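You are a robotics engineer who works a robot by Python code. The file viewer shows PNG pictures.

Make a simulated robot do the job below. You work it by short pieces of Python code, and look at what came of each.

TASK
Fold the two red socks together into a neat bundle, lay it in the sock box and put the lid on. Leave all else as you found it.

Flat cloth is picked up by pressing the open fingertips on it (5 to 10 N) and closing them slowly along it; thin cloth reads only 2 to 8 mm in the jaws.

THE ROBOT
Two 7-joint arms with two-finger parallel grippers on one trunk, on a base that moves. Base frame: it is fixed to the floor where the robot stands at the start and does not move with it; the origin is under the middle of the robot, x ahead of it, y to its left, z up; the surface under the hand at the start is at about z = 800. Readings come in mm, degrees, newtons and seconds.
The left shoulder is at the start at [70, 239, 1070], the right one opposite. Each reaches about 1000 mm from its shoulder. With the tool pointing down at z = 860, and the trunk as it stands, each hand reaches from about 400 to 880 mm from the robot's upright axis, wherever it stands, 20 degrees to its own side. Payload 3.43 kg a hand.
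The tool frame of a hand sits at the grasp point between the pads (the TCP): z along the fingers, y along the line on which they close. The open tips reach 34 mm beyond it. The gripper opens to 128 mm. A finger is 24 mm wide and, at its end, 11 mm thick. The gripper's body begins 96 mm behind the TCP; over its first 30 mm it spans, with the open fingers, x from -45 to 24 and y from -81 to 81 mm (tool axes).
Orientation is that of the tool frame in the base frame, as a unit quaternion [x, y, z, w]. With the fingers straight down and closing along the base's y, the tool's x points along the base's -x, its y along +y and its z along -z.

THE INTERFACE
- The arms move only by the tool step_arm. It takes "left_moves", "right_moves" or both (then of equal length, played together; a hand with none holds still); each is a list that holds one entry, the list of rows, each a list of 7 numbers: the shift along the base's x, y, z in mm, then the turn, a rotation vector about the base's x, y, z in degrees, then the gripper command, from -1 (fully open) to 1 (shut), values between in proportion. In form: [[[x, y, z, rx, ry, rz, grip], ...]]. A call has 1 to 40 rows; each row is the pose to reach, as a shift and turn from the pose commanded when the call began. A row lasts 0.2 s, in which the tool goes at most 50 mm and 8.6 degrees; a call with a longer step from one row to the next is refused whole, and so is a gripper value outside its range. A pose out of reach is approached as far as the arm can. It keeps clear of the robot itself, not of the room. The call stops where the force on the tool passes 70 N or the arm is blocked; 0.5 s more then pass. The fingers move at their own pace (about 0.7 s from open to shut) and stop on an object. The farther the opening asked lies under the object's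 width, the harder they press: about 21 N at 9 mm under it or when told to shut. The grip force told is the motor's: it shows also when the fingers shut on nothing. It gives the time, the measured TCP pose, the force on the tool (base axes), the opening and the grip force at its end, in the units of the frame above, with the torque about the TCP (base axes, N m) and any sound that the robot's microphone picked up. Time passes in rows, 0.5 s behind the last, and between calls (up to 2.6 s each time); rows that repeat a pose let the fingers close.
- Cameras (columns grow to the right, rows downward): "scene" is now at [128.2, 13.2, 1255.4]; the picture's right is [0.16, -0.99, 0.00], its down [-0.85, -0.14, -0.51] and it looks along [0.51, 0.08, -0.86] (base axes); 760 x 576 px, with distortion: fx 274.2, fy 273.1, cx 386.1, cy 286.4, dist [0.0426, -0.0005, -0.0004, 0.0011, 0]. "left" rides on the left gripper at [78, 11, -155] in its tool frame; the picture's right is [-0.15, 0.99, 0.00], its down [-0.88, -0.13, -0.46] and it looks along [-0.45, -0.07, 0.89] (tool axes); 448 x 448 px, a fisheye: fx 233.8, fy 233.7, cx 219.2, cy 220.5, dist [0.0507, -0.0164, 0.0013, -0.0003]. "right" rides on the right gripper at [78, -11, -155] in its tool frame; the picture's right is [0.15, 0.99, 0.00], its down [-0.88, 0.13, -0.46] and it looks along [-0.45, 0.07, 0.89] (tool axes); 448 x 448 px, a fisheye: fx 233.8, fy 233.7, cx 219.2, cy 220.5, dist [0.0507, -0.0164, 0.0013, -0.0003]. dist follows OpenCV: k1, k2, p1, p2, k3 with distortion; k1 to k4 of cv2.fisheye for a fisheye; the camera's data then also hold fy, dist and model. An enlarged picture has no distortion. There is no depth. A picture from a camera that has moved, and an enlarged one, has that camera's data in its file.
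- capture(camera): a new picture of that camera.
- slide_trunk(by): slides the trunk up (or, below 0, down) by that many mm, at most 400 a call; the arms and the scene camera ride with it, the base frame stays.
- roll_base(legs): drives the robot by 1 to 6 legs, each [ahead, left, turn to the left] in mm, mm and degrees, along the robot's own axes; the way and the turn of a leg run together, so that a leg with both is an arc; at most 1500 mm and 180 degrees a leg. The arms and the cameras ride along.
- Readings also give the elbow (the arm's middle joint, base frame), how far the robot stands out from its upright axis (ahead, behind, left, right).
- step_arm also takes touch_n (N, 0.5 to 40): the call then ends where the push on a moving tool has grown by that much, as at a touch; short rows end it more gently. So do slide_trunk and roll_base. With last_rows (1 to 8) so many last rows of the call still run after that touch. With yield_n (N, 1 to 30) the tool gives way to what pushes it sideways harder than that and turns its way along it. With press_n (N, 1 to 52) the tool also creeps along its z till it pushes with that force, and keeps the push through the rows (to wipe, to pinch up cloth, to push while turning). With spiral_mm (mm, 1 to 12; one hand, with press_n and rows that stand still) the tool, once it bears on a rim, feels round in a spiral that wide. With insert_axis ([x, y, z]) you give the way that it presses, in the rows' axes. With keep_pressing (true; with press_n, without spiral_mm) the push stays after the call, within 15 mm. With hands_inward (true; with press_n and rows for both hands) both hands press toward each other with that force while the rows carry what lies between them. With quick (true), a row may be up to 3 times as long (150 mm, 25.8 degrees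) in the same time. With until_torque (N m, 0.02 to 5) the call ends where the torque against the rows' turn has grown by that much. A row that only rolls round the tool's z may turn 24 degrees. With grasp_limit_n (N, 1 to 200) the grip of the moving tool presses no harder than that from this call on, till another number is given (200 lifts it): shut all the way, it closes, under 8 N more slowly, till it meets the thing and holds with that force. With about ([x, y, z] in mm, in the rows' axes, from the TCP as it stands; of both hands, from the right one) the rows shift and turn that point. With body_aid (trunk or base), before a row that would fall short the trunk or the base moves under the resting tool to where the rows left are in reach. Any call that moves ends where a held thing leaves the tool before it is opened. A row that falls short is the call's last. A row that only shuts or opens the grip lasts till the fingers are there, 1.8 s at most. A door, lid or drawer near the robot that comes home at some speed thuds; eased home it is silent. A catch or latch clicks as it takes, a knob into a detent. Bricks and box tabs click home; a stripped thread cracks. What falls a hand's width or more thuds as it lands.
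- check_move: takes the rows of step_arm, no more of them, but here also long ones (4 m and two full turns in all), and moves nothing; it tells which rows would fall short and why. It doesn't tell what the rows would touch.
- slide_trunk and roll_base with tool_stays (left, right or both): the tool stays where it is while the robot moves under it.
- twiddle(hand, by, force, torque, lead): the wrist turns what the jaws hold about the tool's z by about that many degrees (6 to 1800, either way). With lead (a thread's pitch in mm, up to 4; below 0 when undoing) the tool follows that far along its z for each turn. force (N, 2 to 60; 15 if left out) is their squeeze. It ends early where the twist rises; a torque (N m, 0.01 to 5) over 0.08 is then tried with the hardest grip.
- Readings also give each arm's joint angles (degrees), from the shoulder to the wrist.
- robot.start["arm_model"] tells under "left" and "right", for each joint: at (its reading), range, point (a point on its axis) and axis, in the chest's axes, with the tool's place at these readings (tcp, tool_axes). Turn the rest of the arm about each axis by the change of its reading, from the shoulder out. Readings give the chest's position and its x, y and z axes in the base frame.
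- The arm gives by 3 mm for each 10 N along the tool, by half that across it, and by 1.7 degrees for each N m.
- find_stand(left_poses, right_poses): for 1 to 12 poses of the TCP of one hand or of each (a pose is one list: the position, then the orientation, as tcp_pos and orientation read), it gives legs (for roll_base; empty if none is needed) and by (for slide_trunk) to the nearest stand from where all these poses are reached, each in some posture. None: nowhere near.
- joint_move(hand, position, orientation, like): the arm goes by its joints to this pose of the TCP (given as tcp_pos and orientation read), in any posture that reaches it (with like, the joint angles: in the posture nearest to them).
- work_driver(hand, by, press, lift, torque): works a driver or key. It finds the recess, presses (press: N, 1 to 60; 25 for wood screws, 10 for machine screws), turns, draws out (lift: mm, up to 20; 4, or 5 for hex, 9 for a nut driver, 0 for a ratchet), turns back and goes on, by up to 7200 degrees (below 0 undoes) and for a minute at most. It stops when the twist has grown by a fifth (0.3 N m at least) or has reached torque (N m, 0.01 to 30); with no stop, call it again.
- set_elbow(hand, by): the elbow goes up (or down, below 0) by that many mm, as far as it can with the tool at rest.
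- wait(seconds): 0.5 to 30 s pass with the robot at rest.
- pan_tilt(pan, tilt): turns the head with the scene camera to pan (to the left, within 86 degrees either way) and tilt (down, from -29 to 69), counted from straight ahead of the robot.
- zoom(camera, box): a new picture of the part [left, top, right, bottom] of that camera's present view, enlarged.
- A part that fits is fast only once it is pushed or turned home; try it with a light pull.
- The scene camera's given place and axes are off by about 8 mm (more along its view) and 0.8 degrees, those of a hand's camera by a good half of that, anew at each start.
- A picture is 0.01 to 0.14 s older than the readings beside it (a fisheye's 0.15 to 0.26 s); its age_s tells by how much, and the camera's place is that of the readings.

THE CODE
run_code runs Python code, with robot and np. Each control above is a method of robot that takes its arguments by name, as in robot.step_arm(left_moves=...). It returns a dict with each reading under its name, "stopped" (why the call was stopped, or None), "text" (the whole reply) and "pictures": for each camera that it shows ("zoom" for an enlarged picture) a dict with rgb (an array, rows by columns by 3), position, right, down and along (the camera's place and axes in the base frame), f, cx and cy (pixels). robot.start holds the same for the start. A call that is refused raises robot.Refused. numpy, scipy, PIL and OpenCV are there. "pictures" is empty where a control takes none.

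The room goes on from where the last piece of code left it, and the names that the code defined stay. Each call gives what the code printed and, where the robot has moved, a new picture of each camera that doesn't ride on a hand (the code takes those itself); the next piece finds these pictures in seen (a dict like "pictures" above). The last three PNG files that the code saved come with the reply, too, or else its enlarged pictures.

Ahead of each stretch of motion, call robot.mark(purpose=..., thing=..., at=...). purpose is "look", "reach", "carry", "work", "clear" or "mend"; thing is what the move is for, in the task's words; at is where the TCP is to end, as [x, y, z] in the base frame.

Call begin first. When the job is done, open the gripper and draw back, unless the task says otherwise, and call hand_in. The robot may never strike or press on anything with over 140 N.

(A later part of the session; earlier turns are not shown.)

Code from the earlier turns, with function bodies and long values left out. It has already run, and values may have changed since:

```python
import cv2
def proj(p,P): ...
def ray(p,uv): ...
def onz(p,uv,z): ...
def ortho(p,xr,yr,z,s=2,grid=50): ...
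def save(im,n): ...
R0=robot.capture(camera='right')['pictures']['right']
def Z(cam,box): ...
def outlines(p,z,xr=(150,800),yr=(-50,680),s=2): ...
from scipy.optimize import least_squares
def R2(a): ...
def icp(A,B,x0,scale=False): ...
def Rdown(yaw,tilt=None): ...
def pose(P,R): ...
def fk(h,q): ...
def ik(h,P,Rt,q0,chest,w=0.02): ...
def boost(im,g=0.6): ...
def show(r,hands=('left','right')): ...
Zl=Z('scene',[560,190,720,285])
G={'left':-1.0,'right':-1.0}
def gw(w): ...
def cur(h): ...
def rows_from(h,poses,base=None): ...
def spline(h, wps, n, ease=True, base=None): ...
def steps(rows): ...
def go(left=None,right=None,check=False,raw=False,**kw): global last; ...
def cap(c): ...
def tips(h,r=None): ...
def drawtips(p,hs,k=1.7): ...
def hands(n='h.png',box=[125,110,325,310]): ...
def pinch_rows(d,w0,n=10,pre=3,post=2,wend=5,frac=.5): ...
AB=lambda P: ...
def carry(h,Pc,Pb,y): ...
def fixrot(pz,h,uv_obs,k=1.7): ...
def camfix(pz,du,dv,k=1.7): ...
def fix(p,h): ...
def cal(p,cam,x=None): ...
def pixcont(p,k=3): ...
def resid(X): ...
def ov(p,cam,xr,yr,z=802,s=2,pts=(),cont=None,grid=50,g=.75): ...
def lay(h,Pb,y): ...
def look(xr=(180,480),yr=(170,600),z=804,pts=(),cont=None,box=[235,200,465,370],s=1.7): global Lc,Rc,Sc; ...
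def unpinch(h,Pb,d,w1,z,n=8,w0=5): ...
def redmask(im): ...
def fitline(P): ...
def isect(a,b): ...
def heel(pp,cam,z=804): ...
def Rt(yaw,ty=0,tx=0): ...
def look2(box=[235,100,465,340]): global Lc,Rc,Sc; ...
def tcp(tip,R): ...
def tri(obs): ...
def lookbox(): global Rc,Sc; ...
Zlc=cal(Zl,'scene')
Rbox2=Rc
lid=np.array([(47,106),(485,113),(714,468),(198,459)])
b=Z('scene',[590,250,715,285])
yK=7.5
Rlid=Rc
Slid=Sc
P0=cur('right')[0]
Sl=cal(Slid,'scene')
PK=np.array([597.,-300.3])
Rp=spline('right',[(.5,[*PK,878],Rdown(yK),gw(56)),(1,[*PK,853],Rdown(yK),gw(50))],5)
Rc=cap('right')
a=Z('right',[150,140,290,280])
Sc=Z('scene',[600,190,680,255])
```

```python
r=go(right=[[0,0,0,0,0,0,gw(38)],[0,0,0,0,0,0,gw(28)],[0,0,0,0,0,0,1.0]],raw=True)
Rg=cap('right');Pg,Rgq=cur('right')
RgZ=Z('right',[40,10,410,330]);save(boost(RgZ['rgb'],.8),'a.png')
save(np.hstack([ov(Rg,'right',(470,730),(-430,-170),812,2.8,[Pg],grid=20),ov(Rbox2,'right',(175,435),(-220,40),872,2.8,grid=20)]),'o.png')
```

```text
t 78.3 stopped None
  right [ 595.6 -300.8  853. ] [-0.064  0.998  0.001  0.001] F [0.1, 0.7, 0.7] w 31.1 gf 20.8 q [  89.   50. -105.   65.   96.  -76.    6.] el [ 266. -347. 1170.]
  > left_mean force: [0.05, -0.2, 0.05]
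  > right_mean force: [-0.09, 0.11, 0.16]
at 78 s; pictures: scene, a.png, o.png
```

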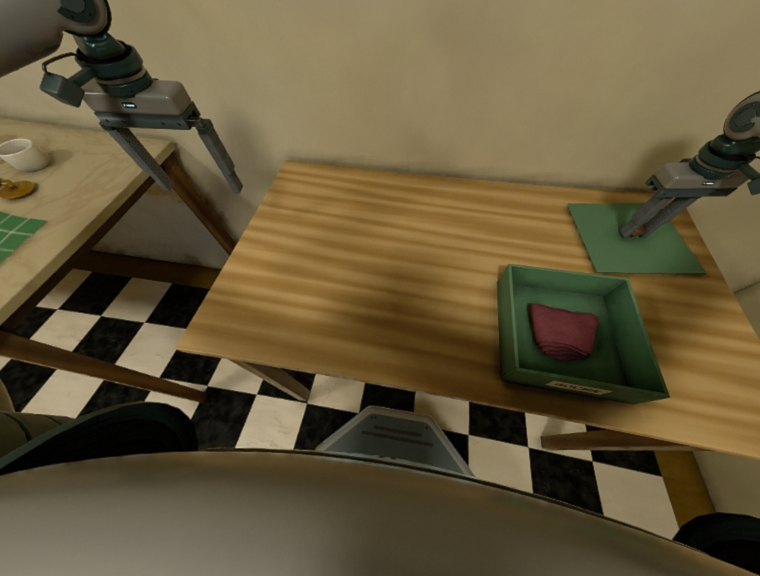

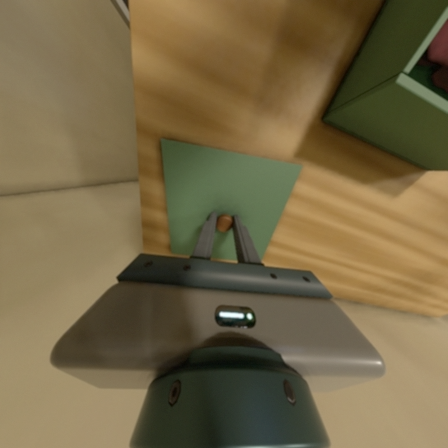

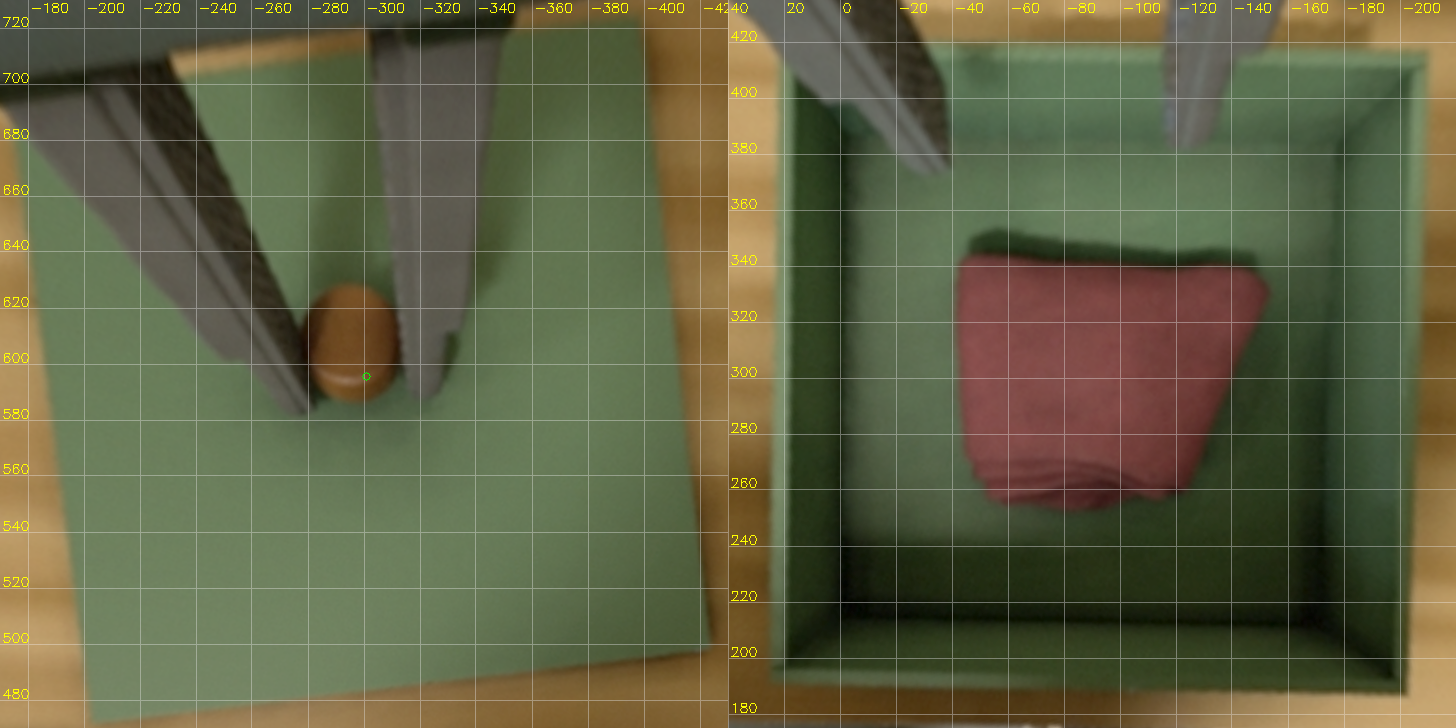

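```python
yB=7.4-8.3;PB=np.array([302.5,-91.5])
Rp=spline('right',[(.25,[*Pg[:2]+[-4,3],925],Rdown(7.2),1),(.45,[535,-260,965],Rdown(5),1),(.82,[*(PB+[22,-15]),962],Rdown(yB+.3),1),(1,[*PB,940],Rdown(yB),1)],18)
go(right=Rp,check=True)
robot.mark(purpose='carry',thing='lid (onto the sock box)',at=[*PB.tolist(),920])
r=go(right=Rp)
Sc=Z('scene',[485,245,700,415]);save(boost(Sc['rgb'],.7),'a.png')
Rc=cap('right');save(cv2.resize(boost(Rc['rgb'],.8),None,fx=2,fy=2,interpolation=cv2.INTER_CUBIC),'h.png')
```

```text
right (np.float64(60.4), np.float64(1.0))
every row is in reach
Traceback (most recent call last):
  File "code38", line 6, in <module>
    r=go(right=Rp)
  File "code9", line 32, in go
    r=robot.step_arm(**a,**kw); last=r
Refused: row 10 steps farther than a row can; nothing moved
at 78 s; pictures: scene
```

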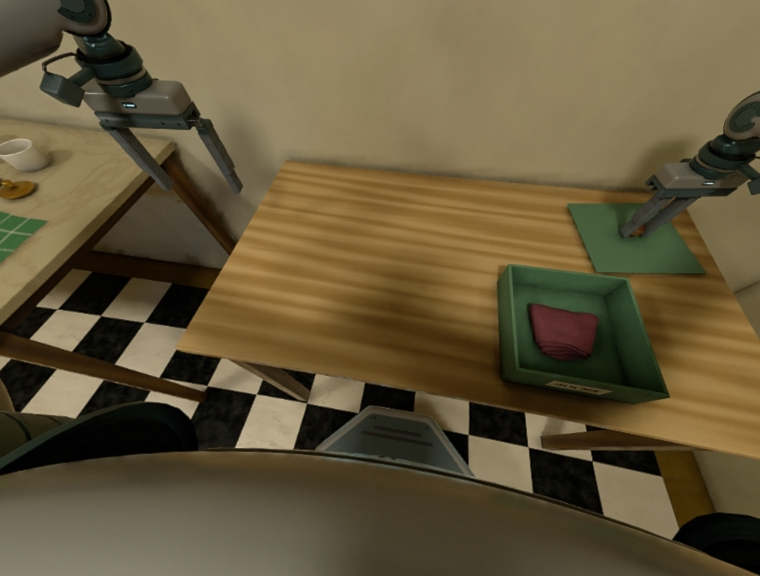

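```python
Rp=spline('right',[(.25,[*Pg[:2]+[-4,3],925],Rdown(7.2),1),(.43,[535,-260,965],Rdown(5),1),(.84,[*(PB+[22,-15]),962],Rdown(yB+.3),1),(1,[*PB,940],Rdown(yB),1)],25)
print(steps(rows_from('right',Rp)))
r=go(right=Rp)
Sc=Z('scene',[485,245,700,415]);save(boost(Sc['rgb'],.7),'a.png')
Rc=cap('right');save(cv2.resize(boost(Rc['rgb'],.8),None,fx=2,fy=2,interpolation=cv2.INTER_CUBIC),'h.png')
```

```text
(np.float64(38.5), np.float64(0.7))
t 80.4 stopped stopped in row 9 (right hand): the held thing left the tool; the commanded pose is now the measured one
  right [ 593.7 -299.8  913.7] [-0.065  0.998  0.001  0.   ] F [0.5, 0.5, -0.1] w 0.0 gf 15.9 q [  95.   52. -105.   68.   97.  -81.    7.] el [ 259. -351. 1198.]
at 80 s; pictures: scene, a.png, h.png
```

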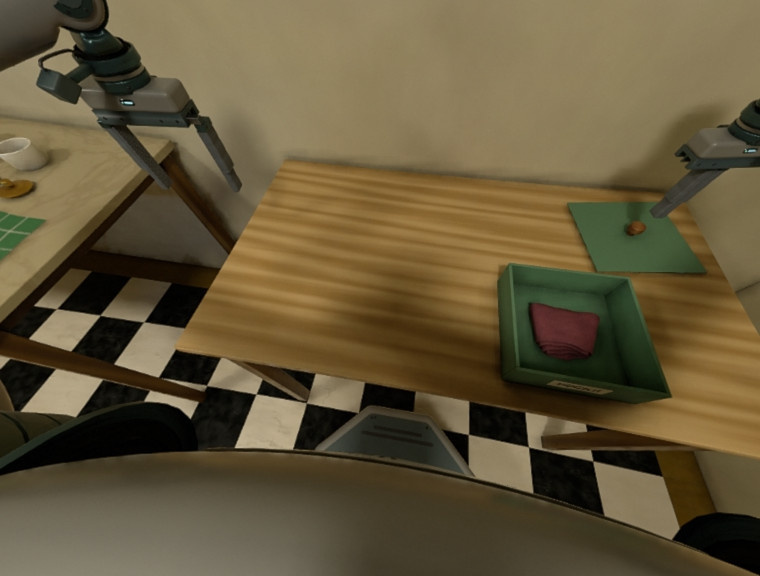

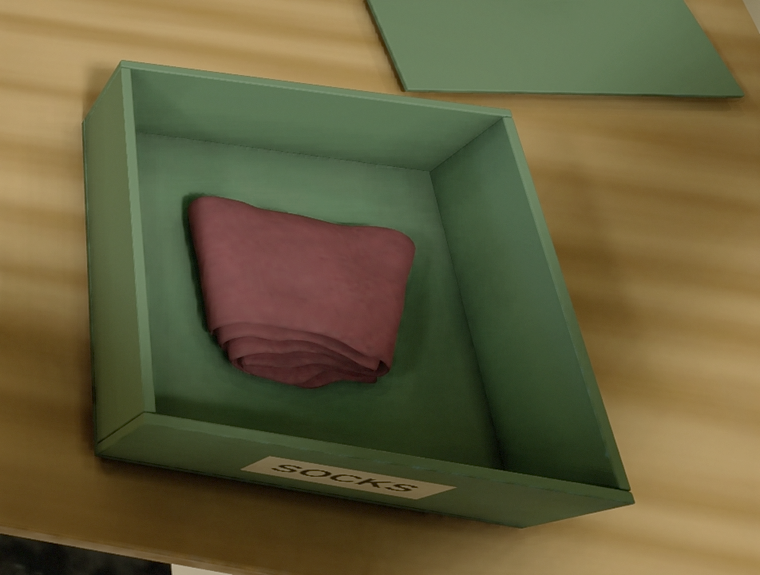

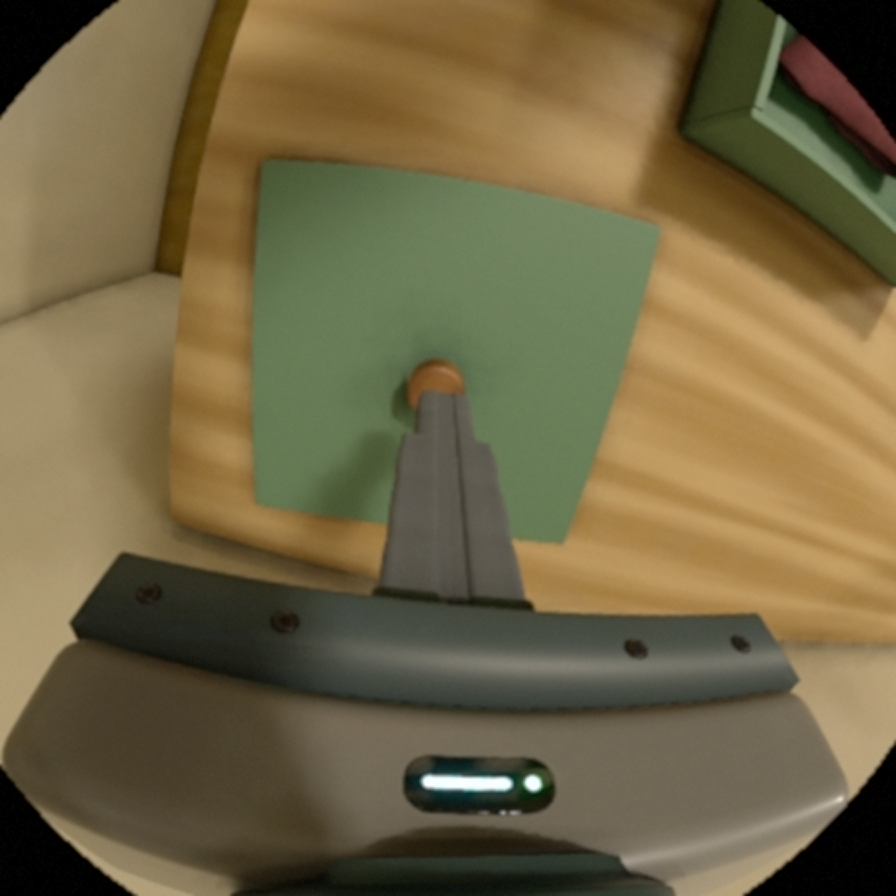

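```python
print(r['text']);print(G);print(np.round(rows_from('right',Rp,base=(Pg,Rgq))[:10],2))
Sk=Z('scene',[615,210,660,245]);Sl2=Z('scene',[560,190,720,285]);a=Z('right',[175,150,265,240])
save(np.hstack([boost(Sk['rgb'],.6),cv2.resize(boost(a['rgb'],.7),(575,575),interpolation=cv2.INTER_CUBIC)]),'a.png')
save(np.hstack([ov(Rlid,'right',(460,740),(-440,-160),812,2.5,[Pg],grid=20),ov(Rc,'right',(460,740),(-440,-160),812,2.5,[Pg],grid=20)]),'o.png')
```

```text
time_s: 80.4
left_tcp_pos: [440.8, 659.8, 1010.9]
left_orientation: [-0.055, 0.998, -0.001, -0.001]
left_ft_force: [1.0, -0.4, -0.1]
left_moment: [0.03, 0.03, -0.02]
left_grip_width: 128.2
left_grip_force: 0.0
left_joint angles: [91.9, 69.6, -81.5, 106.2, 93.5, -99.5, 43.4]
left_elbow: [154.2, 833.7, 1191.8]
right_tcp_pos: [593.7, -299.8, 913.7]
right_orientation: [-0.065, 0.998, 0.001, 0.0]
right_ft_force: [0.5, 0.5, -0.1]
right_moment: [0.0, 0.02, -0.02]
right_grip_width: 0.0
right_grip_force: 15.9
right_joint angles: [95.3, 52.0, -104.6, 67.8, 97.0, -81.4, 7.2]
right_elbow: [258.9, -351.0, 1197.9]
right joints allow a turn about the tool's z of: [160.0, -180.0]
trunk travel left (down, up): [-660.0, 280.0]
robot x, y, heading: [-100.0, 203.0, -0.2]
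stands out: [741.0, 299.0, 705.0, 633.0]
chest position: [-94.4, 205.6, 1179.3]
chest axes: [[1.0, -0.0035, -0.0042], [0.0035, 1.0, 0.0], [0.0042, -0.0001, 1.0]]
head pan, tilt: [9.3, 58.8]
stopped in row 9 (right hand): the held thing left the tool; the commanded pose is now the measured one
{'left': -1.0, 'right': 1.0}
[[-3.0000e-02  2.0000e-02  7.2100e+00 -1.0000e-02  1.0000e-02 -1.0000e-02
   1.0000e+00]
 [-1.5000e-01  1.2000e-01  1.5650e+01 -2.0000e-02  2.0000e-02 -3.0000e-02
   1.0000e+00]
 [-4.1000e-01  3.1000e-01  2.5090e+01 -4.0000e-02  3.0000e-02 -4.0000e-02
   1.0000e+00]
 [-8.4000e-01  6.3000e-01  3.5310e+01 -6.0000e-02  5.0000e-02 -6.0000e-02
   1.0000e+00]
 [-1.4800e+00  1.1100e+00  4.6080e+01 -7.0000e-02  7.0000e-02 -8.0000e-02
   1.0000e+00]
 [-2.3700e+00  1.7800e+00  5.7170e+01 -9.0000e-02  8.0000e-02 -1.1000e-01
   1.0000e+00]
 [-3.5500e+00  2.6700e+00  6.8390e+01 -1.1000e-01  1.0000e-01 -1.3000e-01
   1.0000e+00]
 [-7.4400e+00  5.3200e+00  8.0390e+01 -1.2000e-01  1.1000e-01 -5.2000e-01
   1.0000e+00]
 [-2.0140e+01  1.3710e+01  9.4190e+01 -1.2000e-01  1.1000e-01 -1.0900e+00
   1.0000e+00]
 [-3.8730e+01  2.6040e+01  1.0619e+02 -1.2000e-01  1.1000e-01 -1.6800e+00
   1.0000e+00]]
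at 80 s; pictures: a.png, o.png
```

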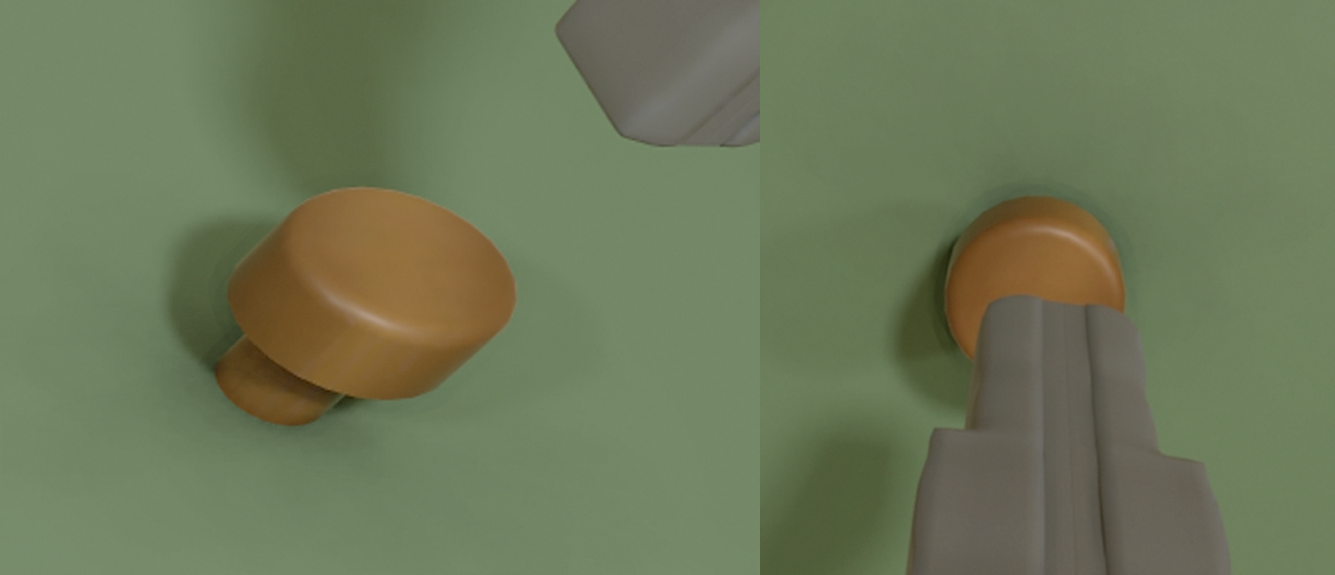

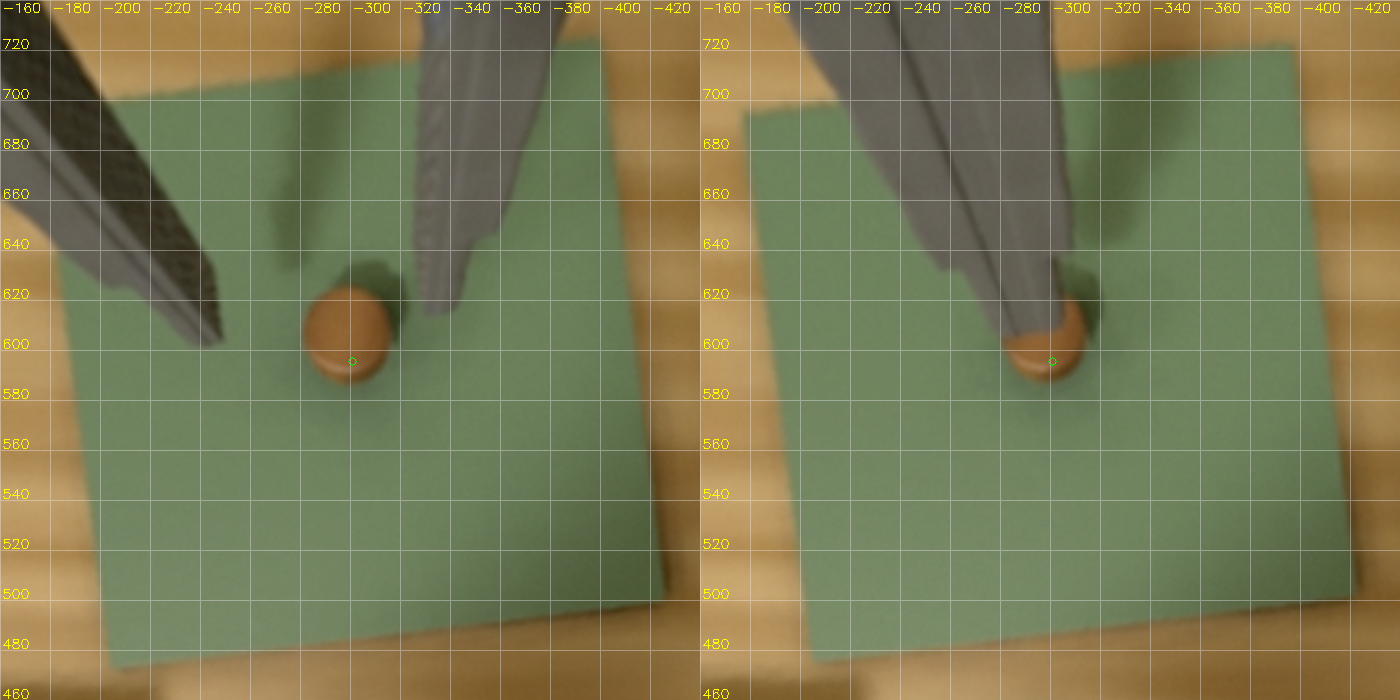

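```python
PK=np.array([597.,-300.3])
robot.mark(purpose='mend',thing='lid (regrip the knob)',at=[*PK.tolist(),849])
Rp=spline('right',[(.55,[*PK,893],Rdown(yK),gw(50)),(1,[*PK,858],Rdown(yK),gw(50))],6)
r=go(right=Rp)
P0=cur('right')[0]
r=go(right=[([*PK,z_],Rdown(yK),gw(50)) for z_ in (855,852,850,848,846,844)],touch_n=2)
a=Z('right',[150,140,290,280]);Sc=Z('scene',[600,190,680,255])
save(np.hstack([boost(Sc['rgb'],.7),cv2.resize(boost(a['rgb'],.7),(575,575),interpolation=cv2.INTER_CUBIC)]),'a.png')
```

```text
t 82.1 stopped None
  right [ 593.7 -299.6  859.2] [-0.067  0.998  0.001  0.002] F [0.3, 0.4, -1.3] w 49.8 gf 0.1 q [  90.   51. -104.   66.   96.  -76.    7.] el [ 262. -350. 1169.]
t 83.9 stopped None
  right [ 599.6 -300.3  843.7] [-0.066  0.998 -0.002 -0.001] F [-0.2, 0.7, 0.6] w 49.8 gf 0.2 q [  88.   50. -105.   64.   96.  -75.    6.] el [ 268. -340. 1165.]
at 84 s; pictures: scene, a.png
```

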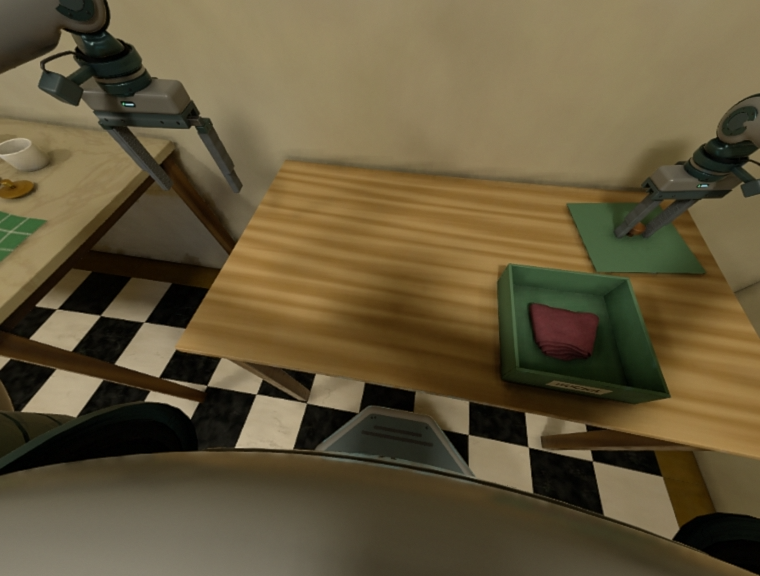

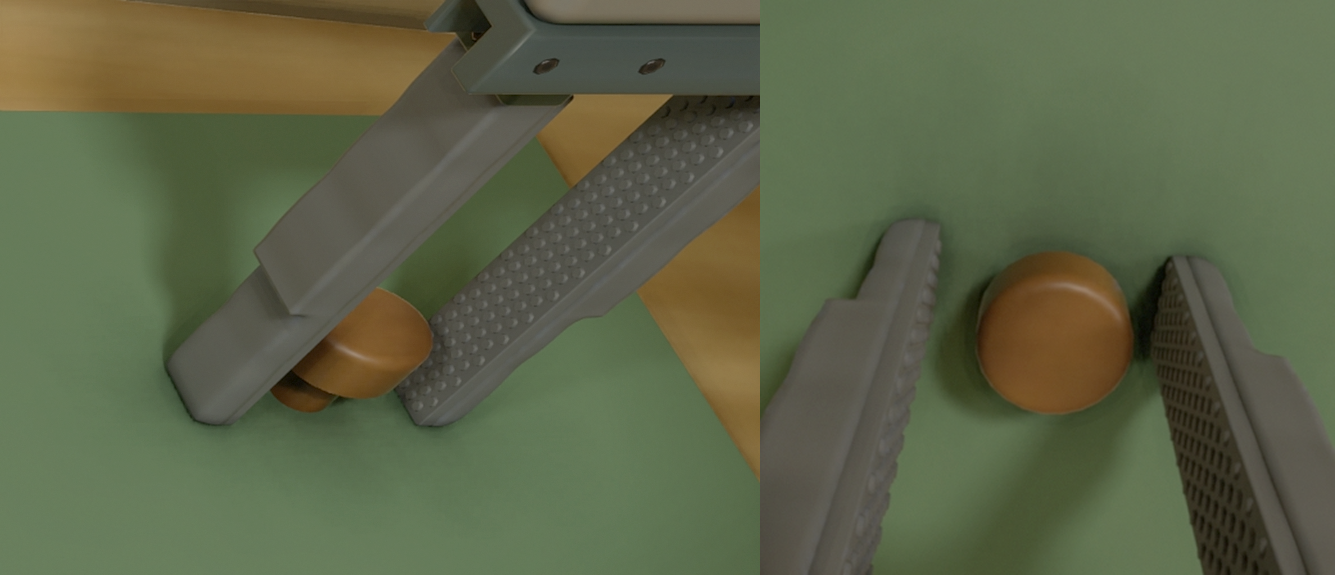

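```python
r=go(right=[[-.5,.7,0,0,0,0,gw(38)],[-1,1.3,0,0,0,0,gw(28)],[-1,1.3,0,0,0,0,1.0],[-1,1.3,0,0,0,0,1.0]],raw=True)
Pg,Rgq=cur('right');a0=Z('right',[150,140,290,280]);Rg=cap('right')
r=go(right=[[0,0,z_,0,0,0,1.0] for z_ in (1.5,3.5,5.5,8,8,8,8)],raw=True)
print(r['right_moment'])
a=Z('right',[150,140,290,280]);Sc=Z('scene',[560,190,720,285])
save(np.hstack([boost(Sc['rgb'],.7)[:448],boost(a0['rgb'],.7),boost(a['rgb'],.7)]),'a.png')
```

```text
t 85.4 stopped None
  right [ 598.1 -300.   843. ] [-0.066  0.998 -0.002 -0.001] F [-0.5, 0.5, 0.4] w 30.9 gf 20.6 q [  88.   50. -105.   64.   96.  -75.    6.] el [ 268. -343. 1166.]
  > left_mean force: [-0.26, 0.09, -0.01]
  > right_mean force: [-0.21, 0.32, 0.01]
t 86.9 stopped None
  right [ 597.8 -299.1  851.1] [-0.066  0.998 -0.002 -0.001] F [0.2, 0.0, -2.6] w 30.9 gf 20.8 q [  89.   50. -105.   64.   96.  -76.    6.] el [ 267. -343. 1168.]
  > left_mean force: [-0.1, 0.01, -0.12]
  > right_mean force: [0.19, -0.11, -2.34]
[0.01, 0.04, -0.01]
at 87 s; pictures: scene, a.png
```

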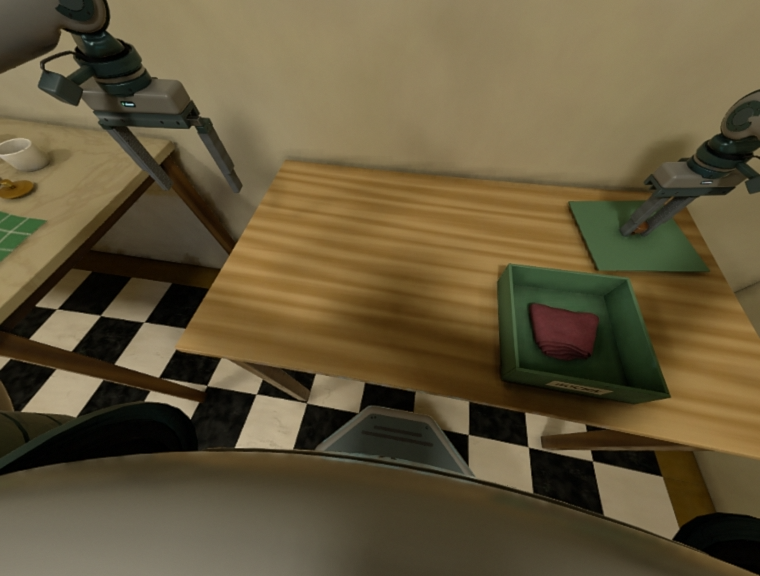

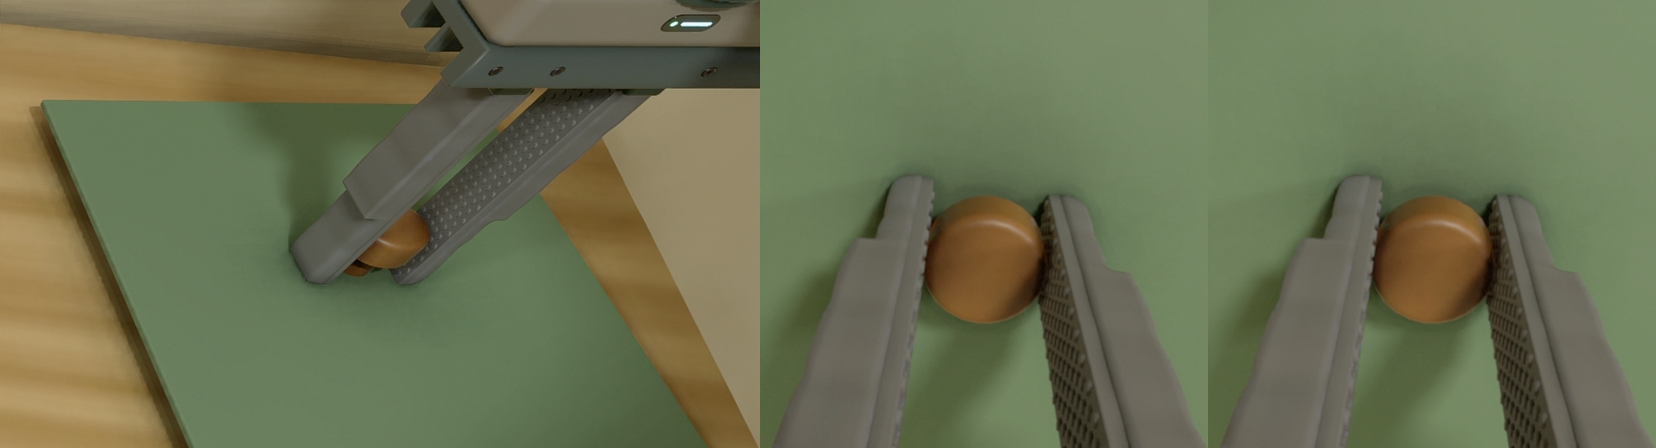

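```python
Rp=spline('right',[(.27,[*Pg[:2]+[-4,3],915],Rdown(7.2),1),(.44,[538,-262,948],Rdown(5),1),(.85,[*(PB+[22,-15]),946],Rdown(yB+.3),1),(1,[*PB,928],Rdown(yB),1)],28)
print(steps(rows_from('right',Rp)))
robot.mark(purpose='carry',thing='lid (onto the sock box)',at=[*PB.tolist(),912])
r=go(right=Rp)
Sc=Z('scene',[485,245,700,415]);save(boost(Sc['rgb'],.7),'a.png')
Rc=cap('right');save(cv2.resize(boost(Rc['rgb'],.8),None,fx=2,fy=2,interpolation=cv2.INTER_CUBIC),'h.png')
```

```text
(np.float64(34.6), np.float64(0.6))
t 93.1 stopped None
  right [302.4 -89.9 927.7] [ 0.011  1.    -0.003  0.   ] F [-0.9, 0.1, -2.5] w 30.9 gf 20.2 q [ 102.   64. -107.  140.   88.  -82.   77.] el [ 185. -407. 1213.]
at 93 s; pictures: scene, a.png, h.png
```

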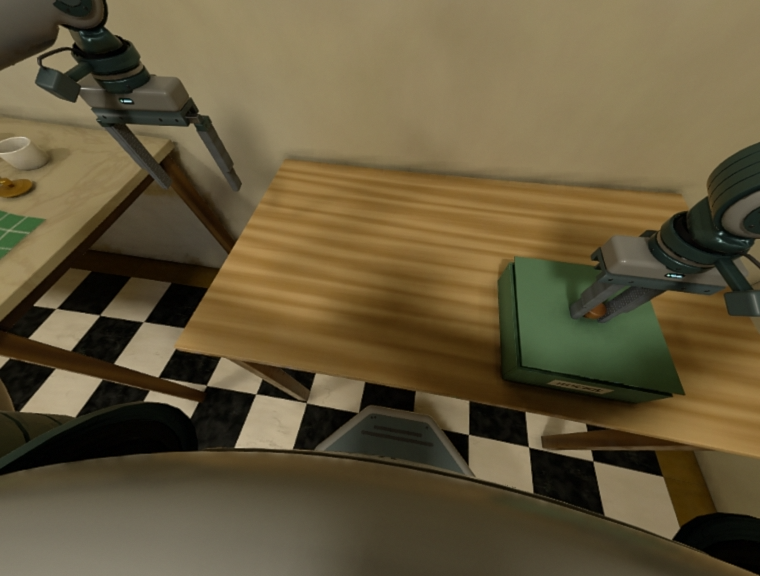

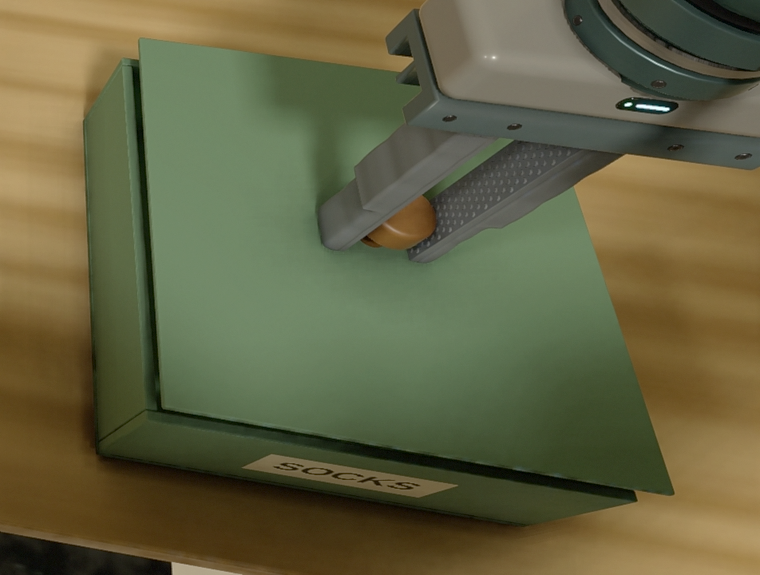

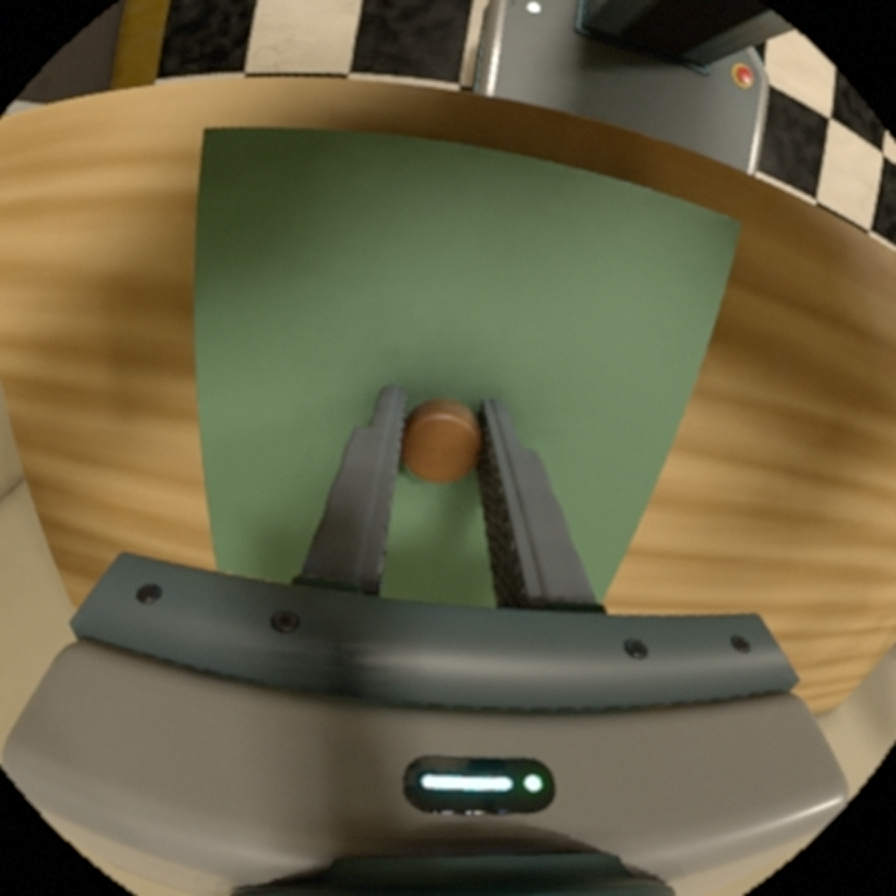

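```python
c1=Z('scene',[495,250,535,280]);c2=Z('scene',[500,350,540,380]);c3=Z('scene',[655,378,695,408])
save(np.vstack([np.hstack([boost(c1['rgb'],.6),boost(c2['rgb'],.6)]),np.hstack([boost(c3['rgb'],.6),c3['rgb']*0])]),'a.png')
Sh=cal(Sc,'scene')
for zb,zl in ((870,891),(872,893),(872,891),(875,893)):
    B_=onz(Sh,[(122,60),(145,411),(637,502)],zb)[:,:2];L_=onz(Sh,[(139,39),(163,408),(674,493)],zl)[:,:2]
    print(zb,zl,B_.round(1).tolist(),(L_-B_).round(1).tolist())
```

```text
870 891 [[422.2, 24.1], [201.7, 28.5], [193.3, -199.4]] [[0.7, -2.4], [-4.3, 0.0], [0.1, 0.7]]
872 893 [[420.6, 25.0], [201.0, 29.3], [192.6, -197.6]] [[0.6, -2.3], [-4.3, 0.1], [0.1, 0.8]]
872 891 [[420.6, 25.0], [201.0, 29.3], [192.6, -197.6]] [[2.3, -3.2], [-3.6, -0.8], [0.7, -1.0]]
875 893 [[418.2, 26.2], [200.0, 30.5], [191.7, -194.9]] [[3.0, -3.6], [-3.3, -1.2], [1.0, -1.9]]
at 93 s; pictures: a.png
```

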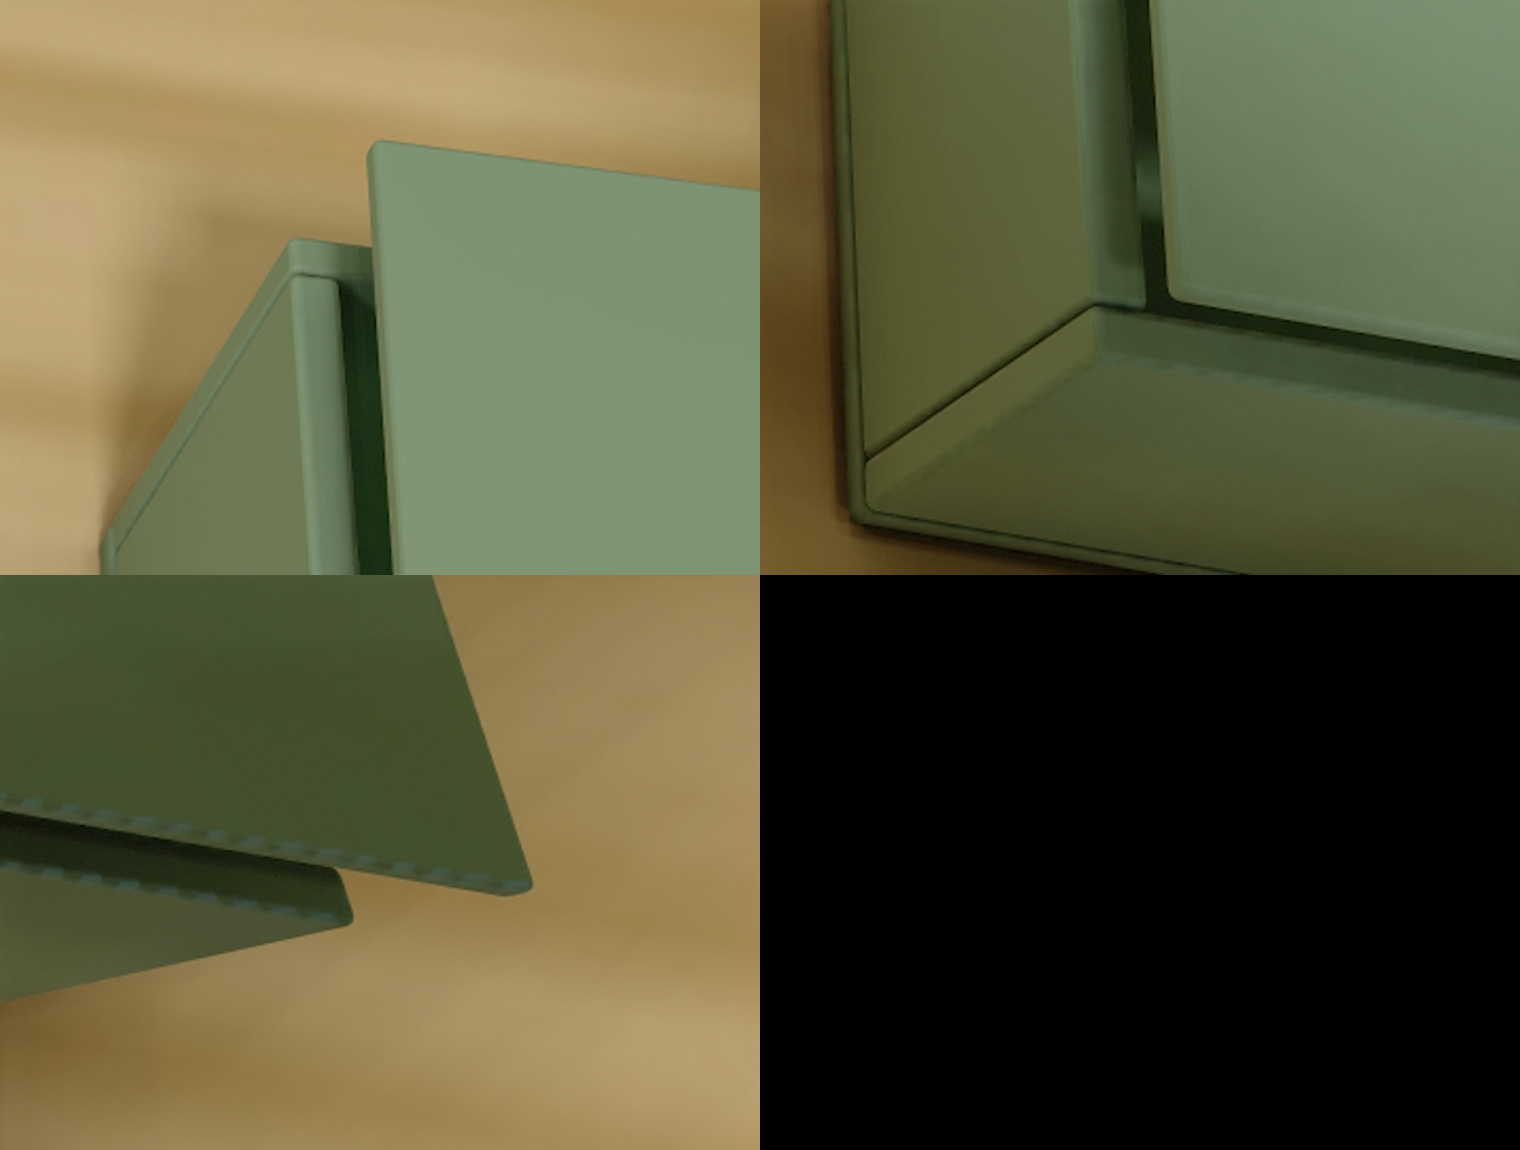

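```python
cc=[cal(c_,'scene') for c_ in (c1,c2,c3)]
ub=[(290,238),(1096-760,358),(355,922-575)];ul=[(375,140),(1173-760,296),(534,886-575)]
def f(x_,zb):
    B_=np.array([onz(c_,u,zb)[0,:2] for c_,u in zip(cc,ub)]);L_=np.array([onz(c_,u,zb+x_[3])[0,:2] for c_,u in zip(cc,ul)])
    m=(B_[0]+B_[2])/2
    return ((B_-m)@R2(x_[2]).T+m+x_[:2]-L_).ravel()
for zb in (870,873):
    s_=least_squares(f,[0,0,0,20],args=(zb,));print(zb,s_.x.round(2),s_.fun.round(2))
    for gap in (19,21,23):
        s2=least_squares(lambda y_:f([*y_,gap],zb),[0,0,0]);print('  gap',gap,s2.x.round(2),s2.fun.round(2))
print(onz(cc[0],(100,545),800),onz(cc[1],(92,522),800),[ (z,onz(cc[0],ub[0],z)[0,:2].round(1),onz(cc[1],ub[1],z)[0,:2].round(1)) for z in (868,870,872,874)])
```

```text
870 [ 0.52 -1.78 -0.58 19.3 ] [ 0.02  0.52  0.5  -0.54 -0.52  0.01]
  gap 19 [ 0.67 -1.96 -0.58] [-0.08  0.48  0.55 -0.59 -0.47  0.11]
  gap 21 [-0.34 -0.75 -0.58] [ 0.6   0.79  0.22 -0.24 -0.82 -0.55]
  gap 23 [-1.35  0.46 -0.58] [ 1.27  1.1  -0.11  0.1  -1.16 -1.21]
873 [ 0.52 -1.77 -0.58 19.17] [ 0.02  0.52  0.5  -0.54 -0.52  0.01]
  gap 19 [ 0.61 -1.88 -0.58] [-0.04  0.49  0.53 -0.57 -0.49  0.07]
  gap 21 [-0.4  -0.67 -0.58] [ 0.64  0.81  0.2  -0.22 -0.84 -0.59]
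  gap 23 [-1.41  0.55 -0.58] [ 1.31  1.12 -0.13  0.13 -1.18 -1.25]
[[421.19513594  24.93577967 800.        ]] [[195.89237115  28.71776727 800.        ]] [(868, array([425.6,  23.2]), array([197.5,  27.2])), (870, array([424.,  24.]), array([196.9,  28. ])), (872, array([422.4,  24.9]), array([196.2,  28.8])), (874, array([420.8,  25.7]), array([195.6,  29.7]))]
at 93 s; pictures: none, as the robot has not moved
```

```python
z_h=cur('right')[0][2]
rows=[[-.2,.9,-3,0,0,.4,1.],[-.3,1.3,-6,0,0,.6,1.]]+[[-.3,1.3,-d,0,0,.6,1.] for d in (9,11,13,15,16.5,18,19.5,21)]
r=go(right=rows,raw=True,touch_n=4);print(r['right_moment'],z_h-cur('right')[0][2])
def corners():
    global c1,c2,c3,Sc
    c1=Z('scene',[495,250,535,280]);c2=Z('scene',[500,350,540,380]);c3=Z('scene',[645,378,685,408]);Sc=Z('scene',[485,245,700,415])
    save(np.vstack([np.hstack([boost(c1['rgb'],.6),boost(c2['rgb'],.6)]),np.hstack([boost(c3['rgb'],.6),boost(Sc['rgb'],.7)])]),'a.png')
corners()
```

```text
t 95.3 stopped stopped in row 9 (right hand): the force on the tool changed by as much as was asked; the commanded pose now lies on the row's line, as far along as the tool got
  right [302.3 -89.2 913.2] [ 0.006  1.    -0.002  0.   ] F [1.0, -0.1, -0.7] w 30.9 gf 21.1 q [ 100.   63. -108.  140.   86.  -81.   77.] el [ 186. -405. 1208.]
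[0.0, 0.0, 0.0] 14.5
at 95 s; pictures: scene, a.png
```

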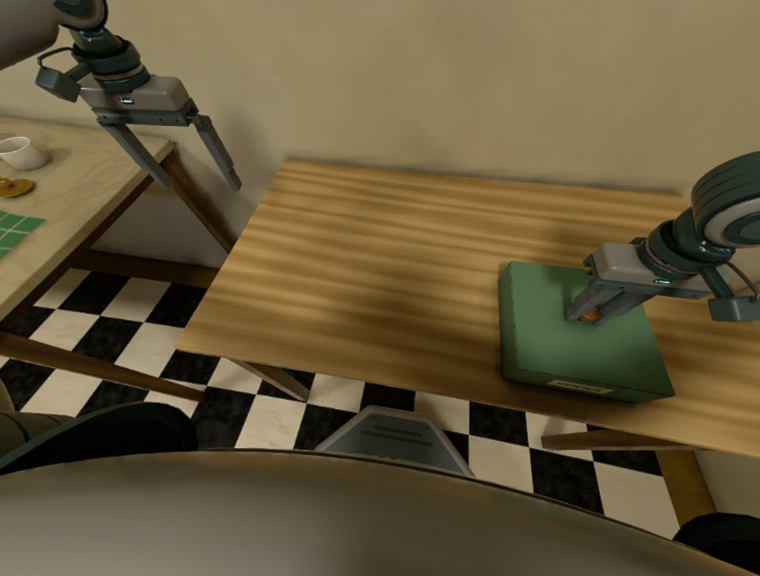

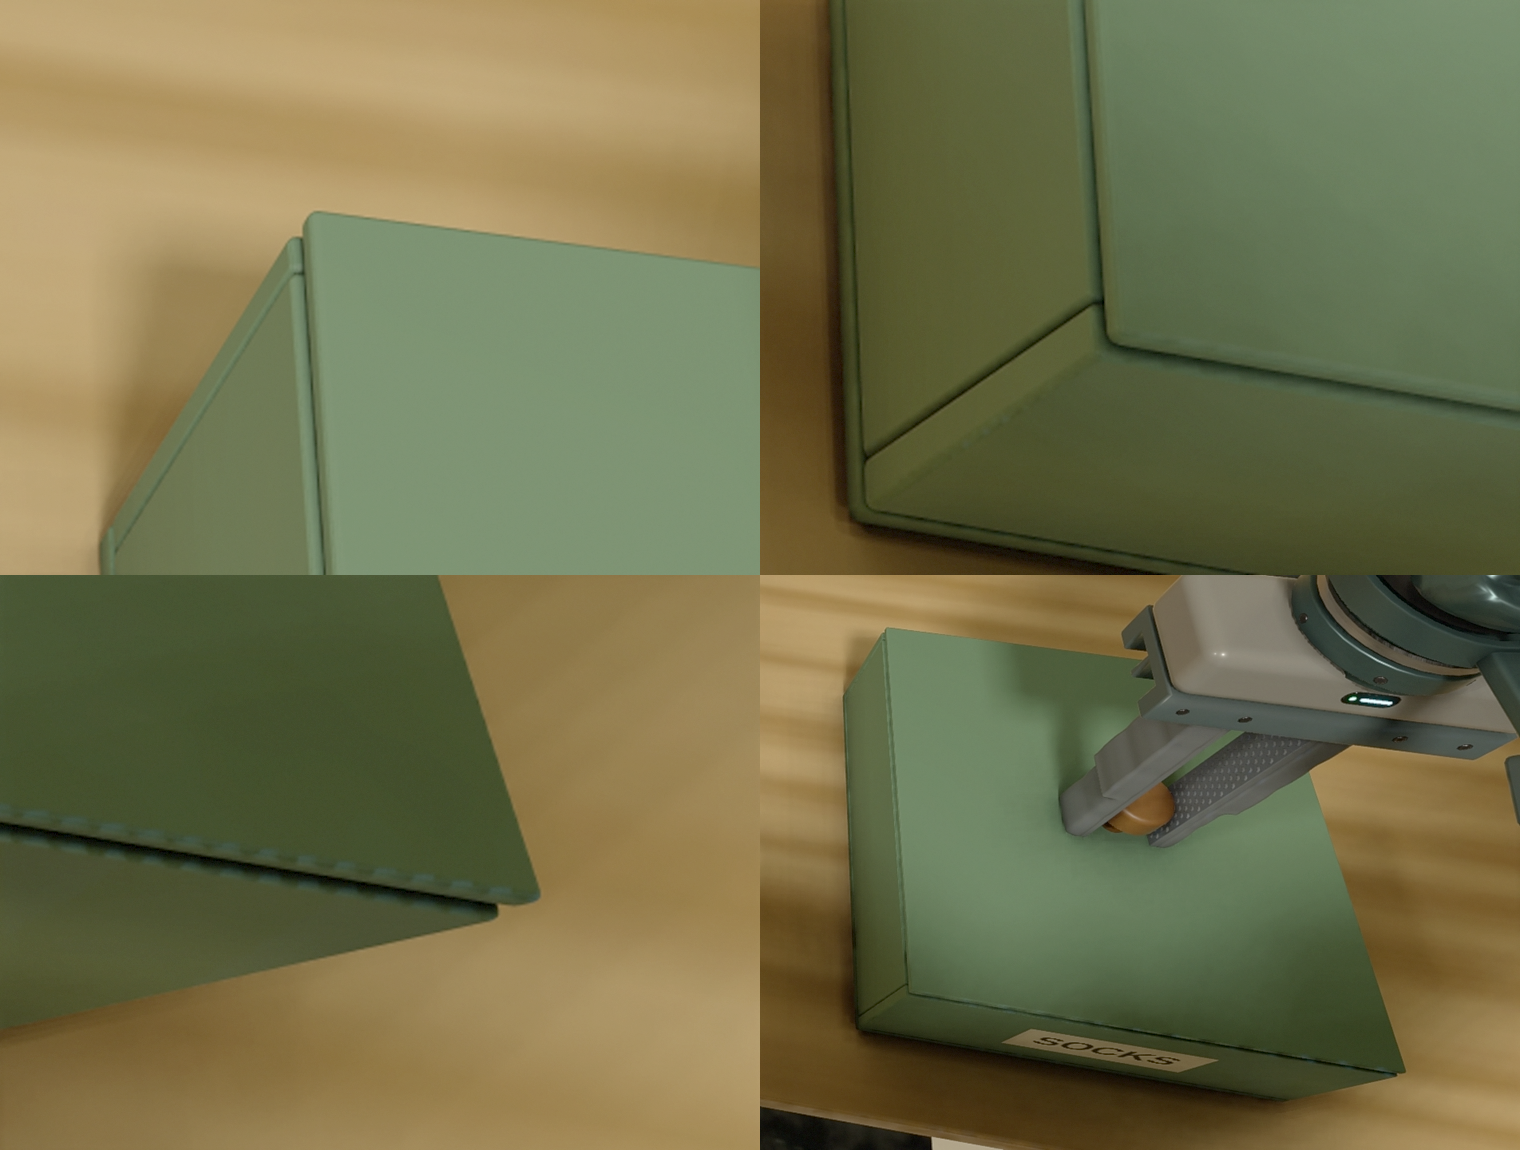

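```python
robot.mark(purpose='work',thing='lid (press home)',at=[302,-89,912])
r=go(right=[[0,0,0,0,0,0,1.]]*6,raw=True,press_n=10);print(r['right_moment'])
corners()
```

```text
t 96.6 stopped None
  right [302.3 -89.1 913.2] [ 0.006  1.    -0.002  0.   ] F [-0.4, -1.1, 7.0] w 30.9 gf 20.6 q [ 100.   63. -108.  140.   86.  -81.   77.] el [ 186. -405. 1208.]
  > left_mean force: [-0.09, 0.1, 0.01]
  > right_mean force: [0.04, -1.47, 5.46]
[0.02, -0.01, 0.0]
at 97 s; pictures: scene, a.png
```

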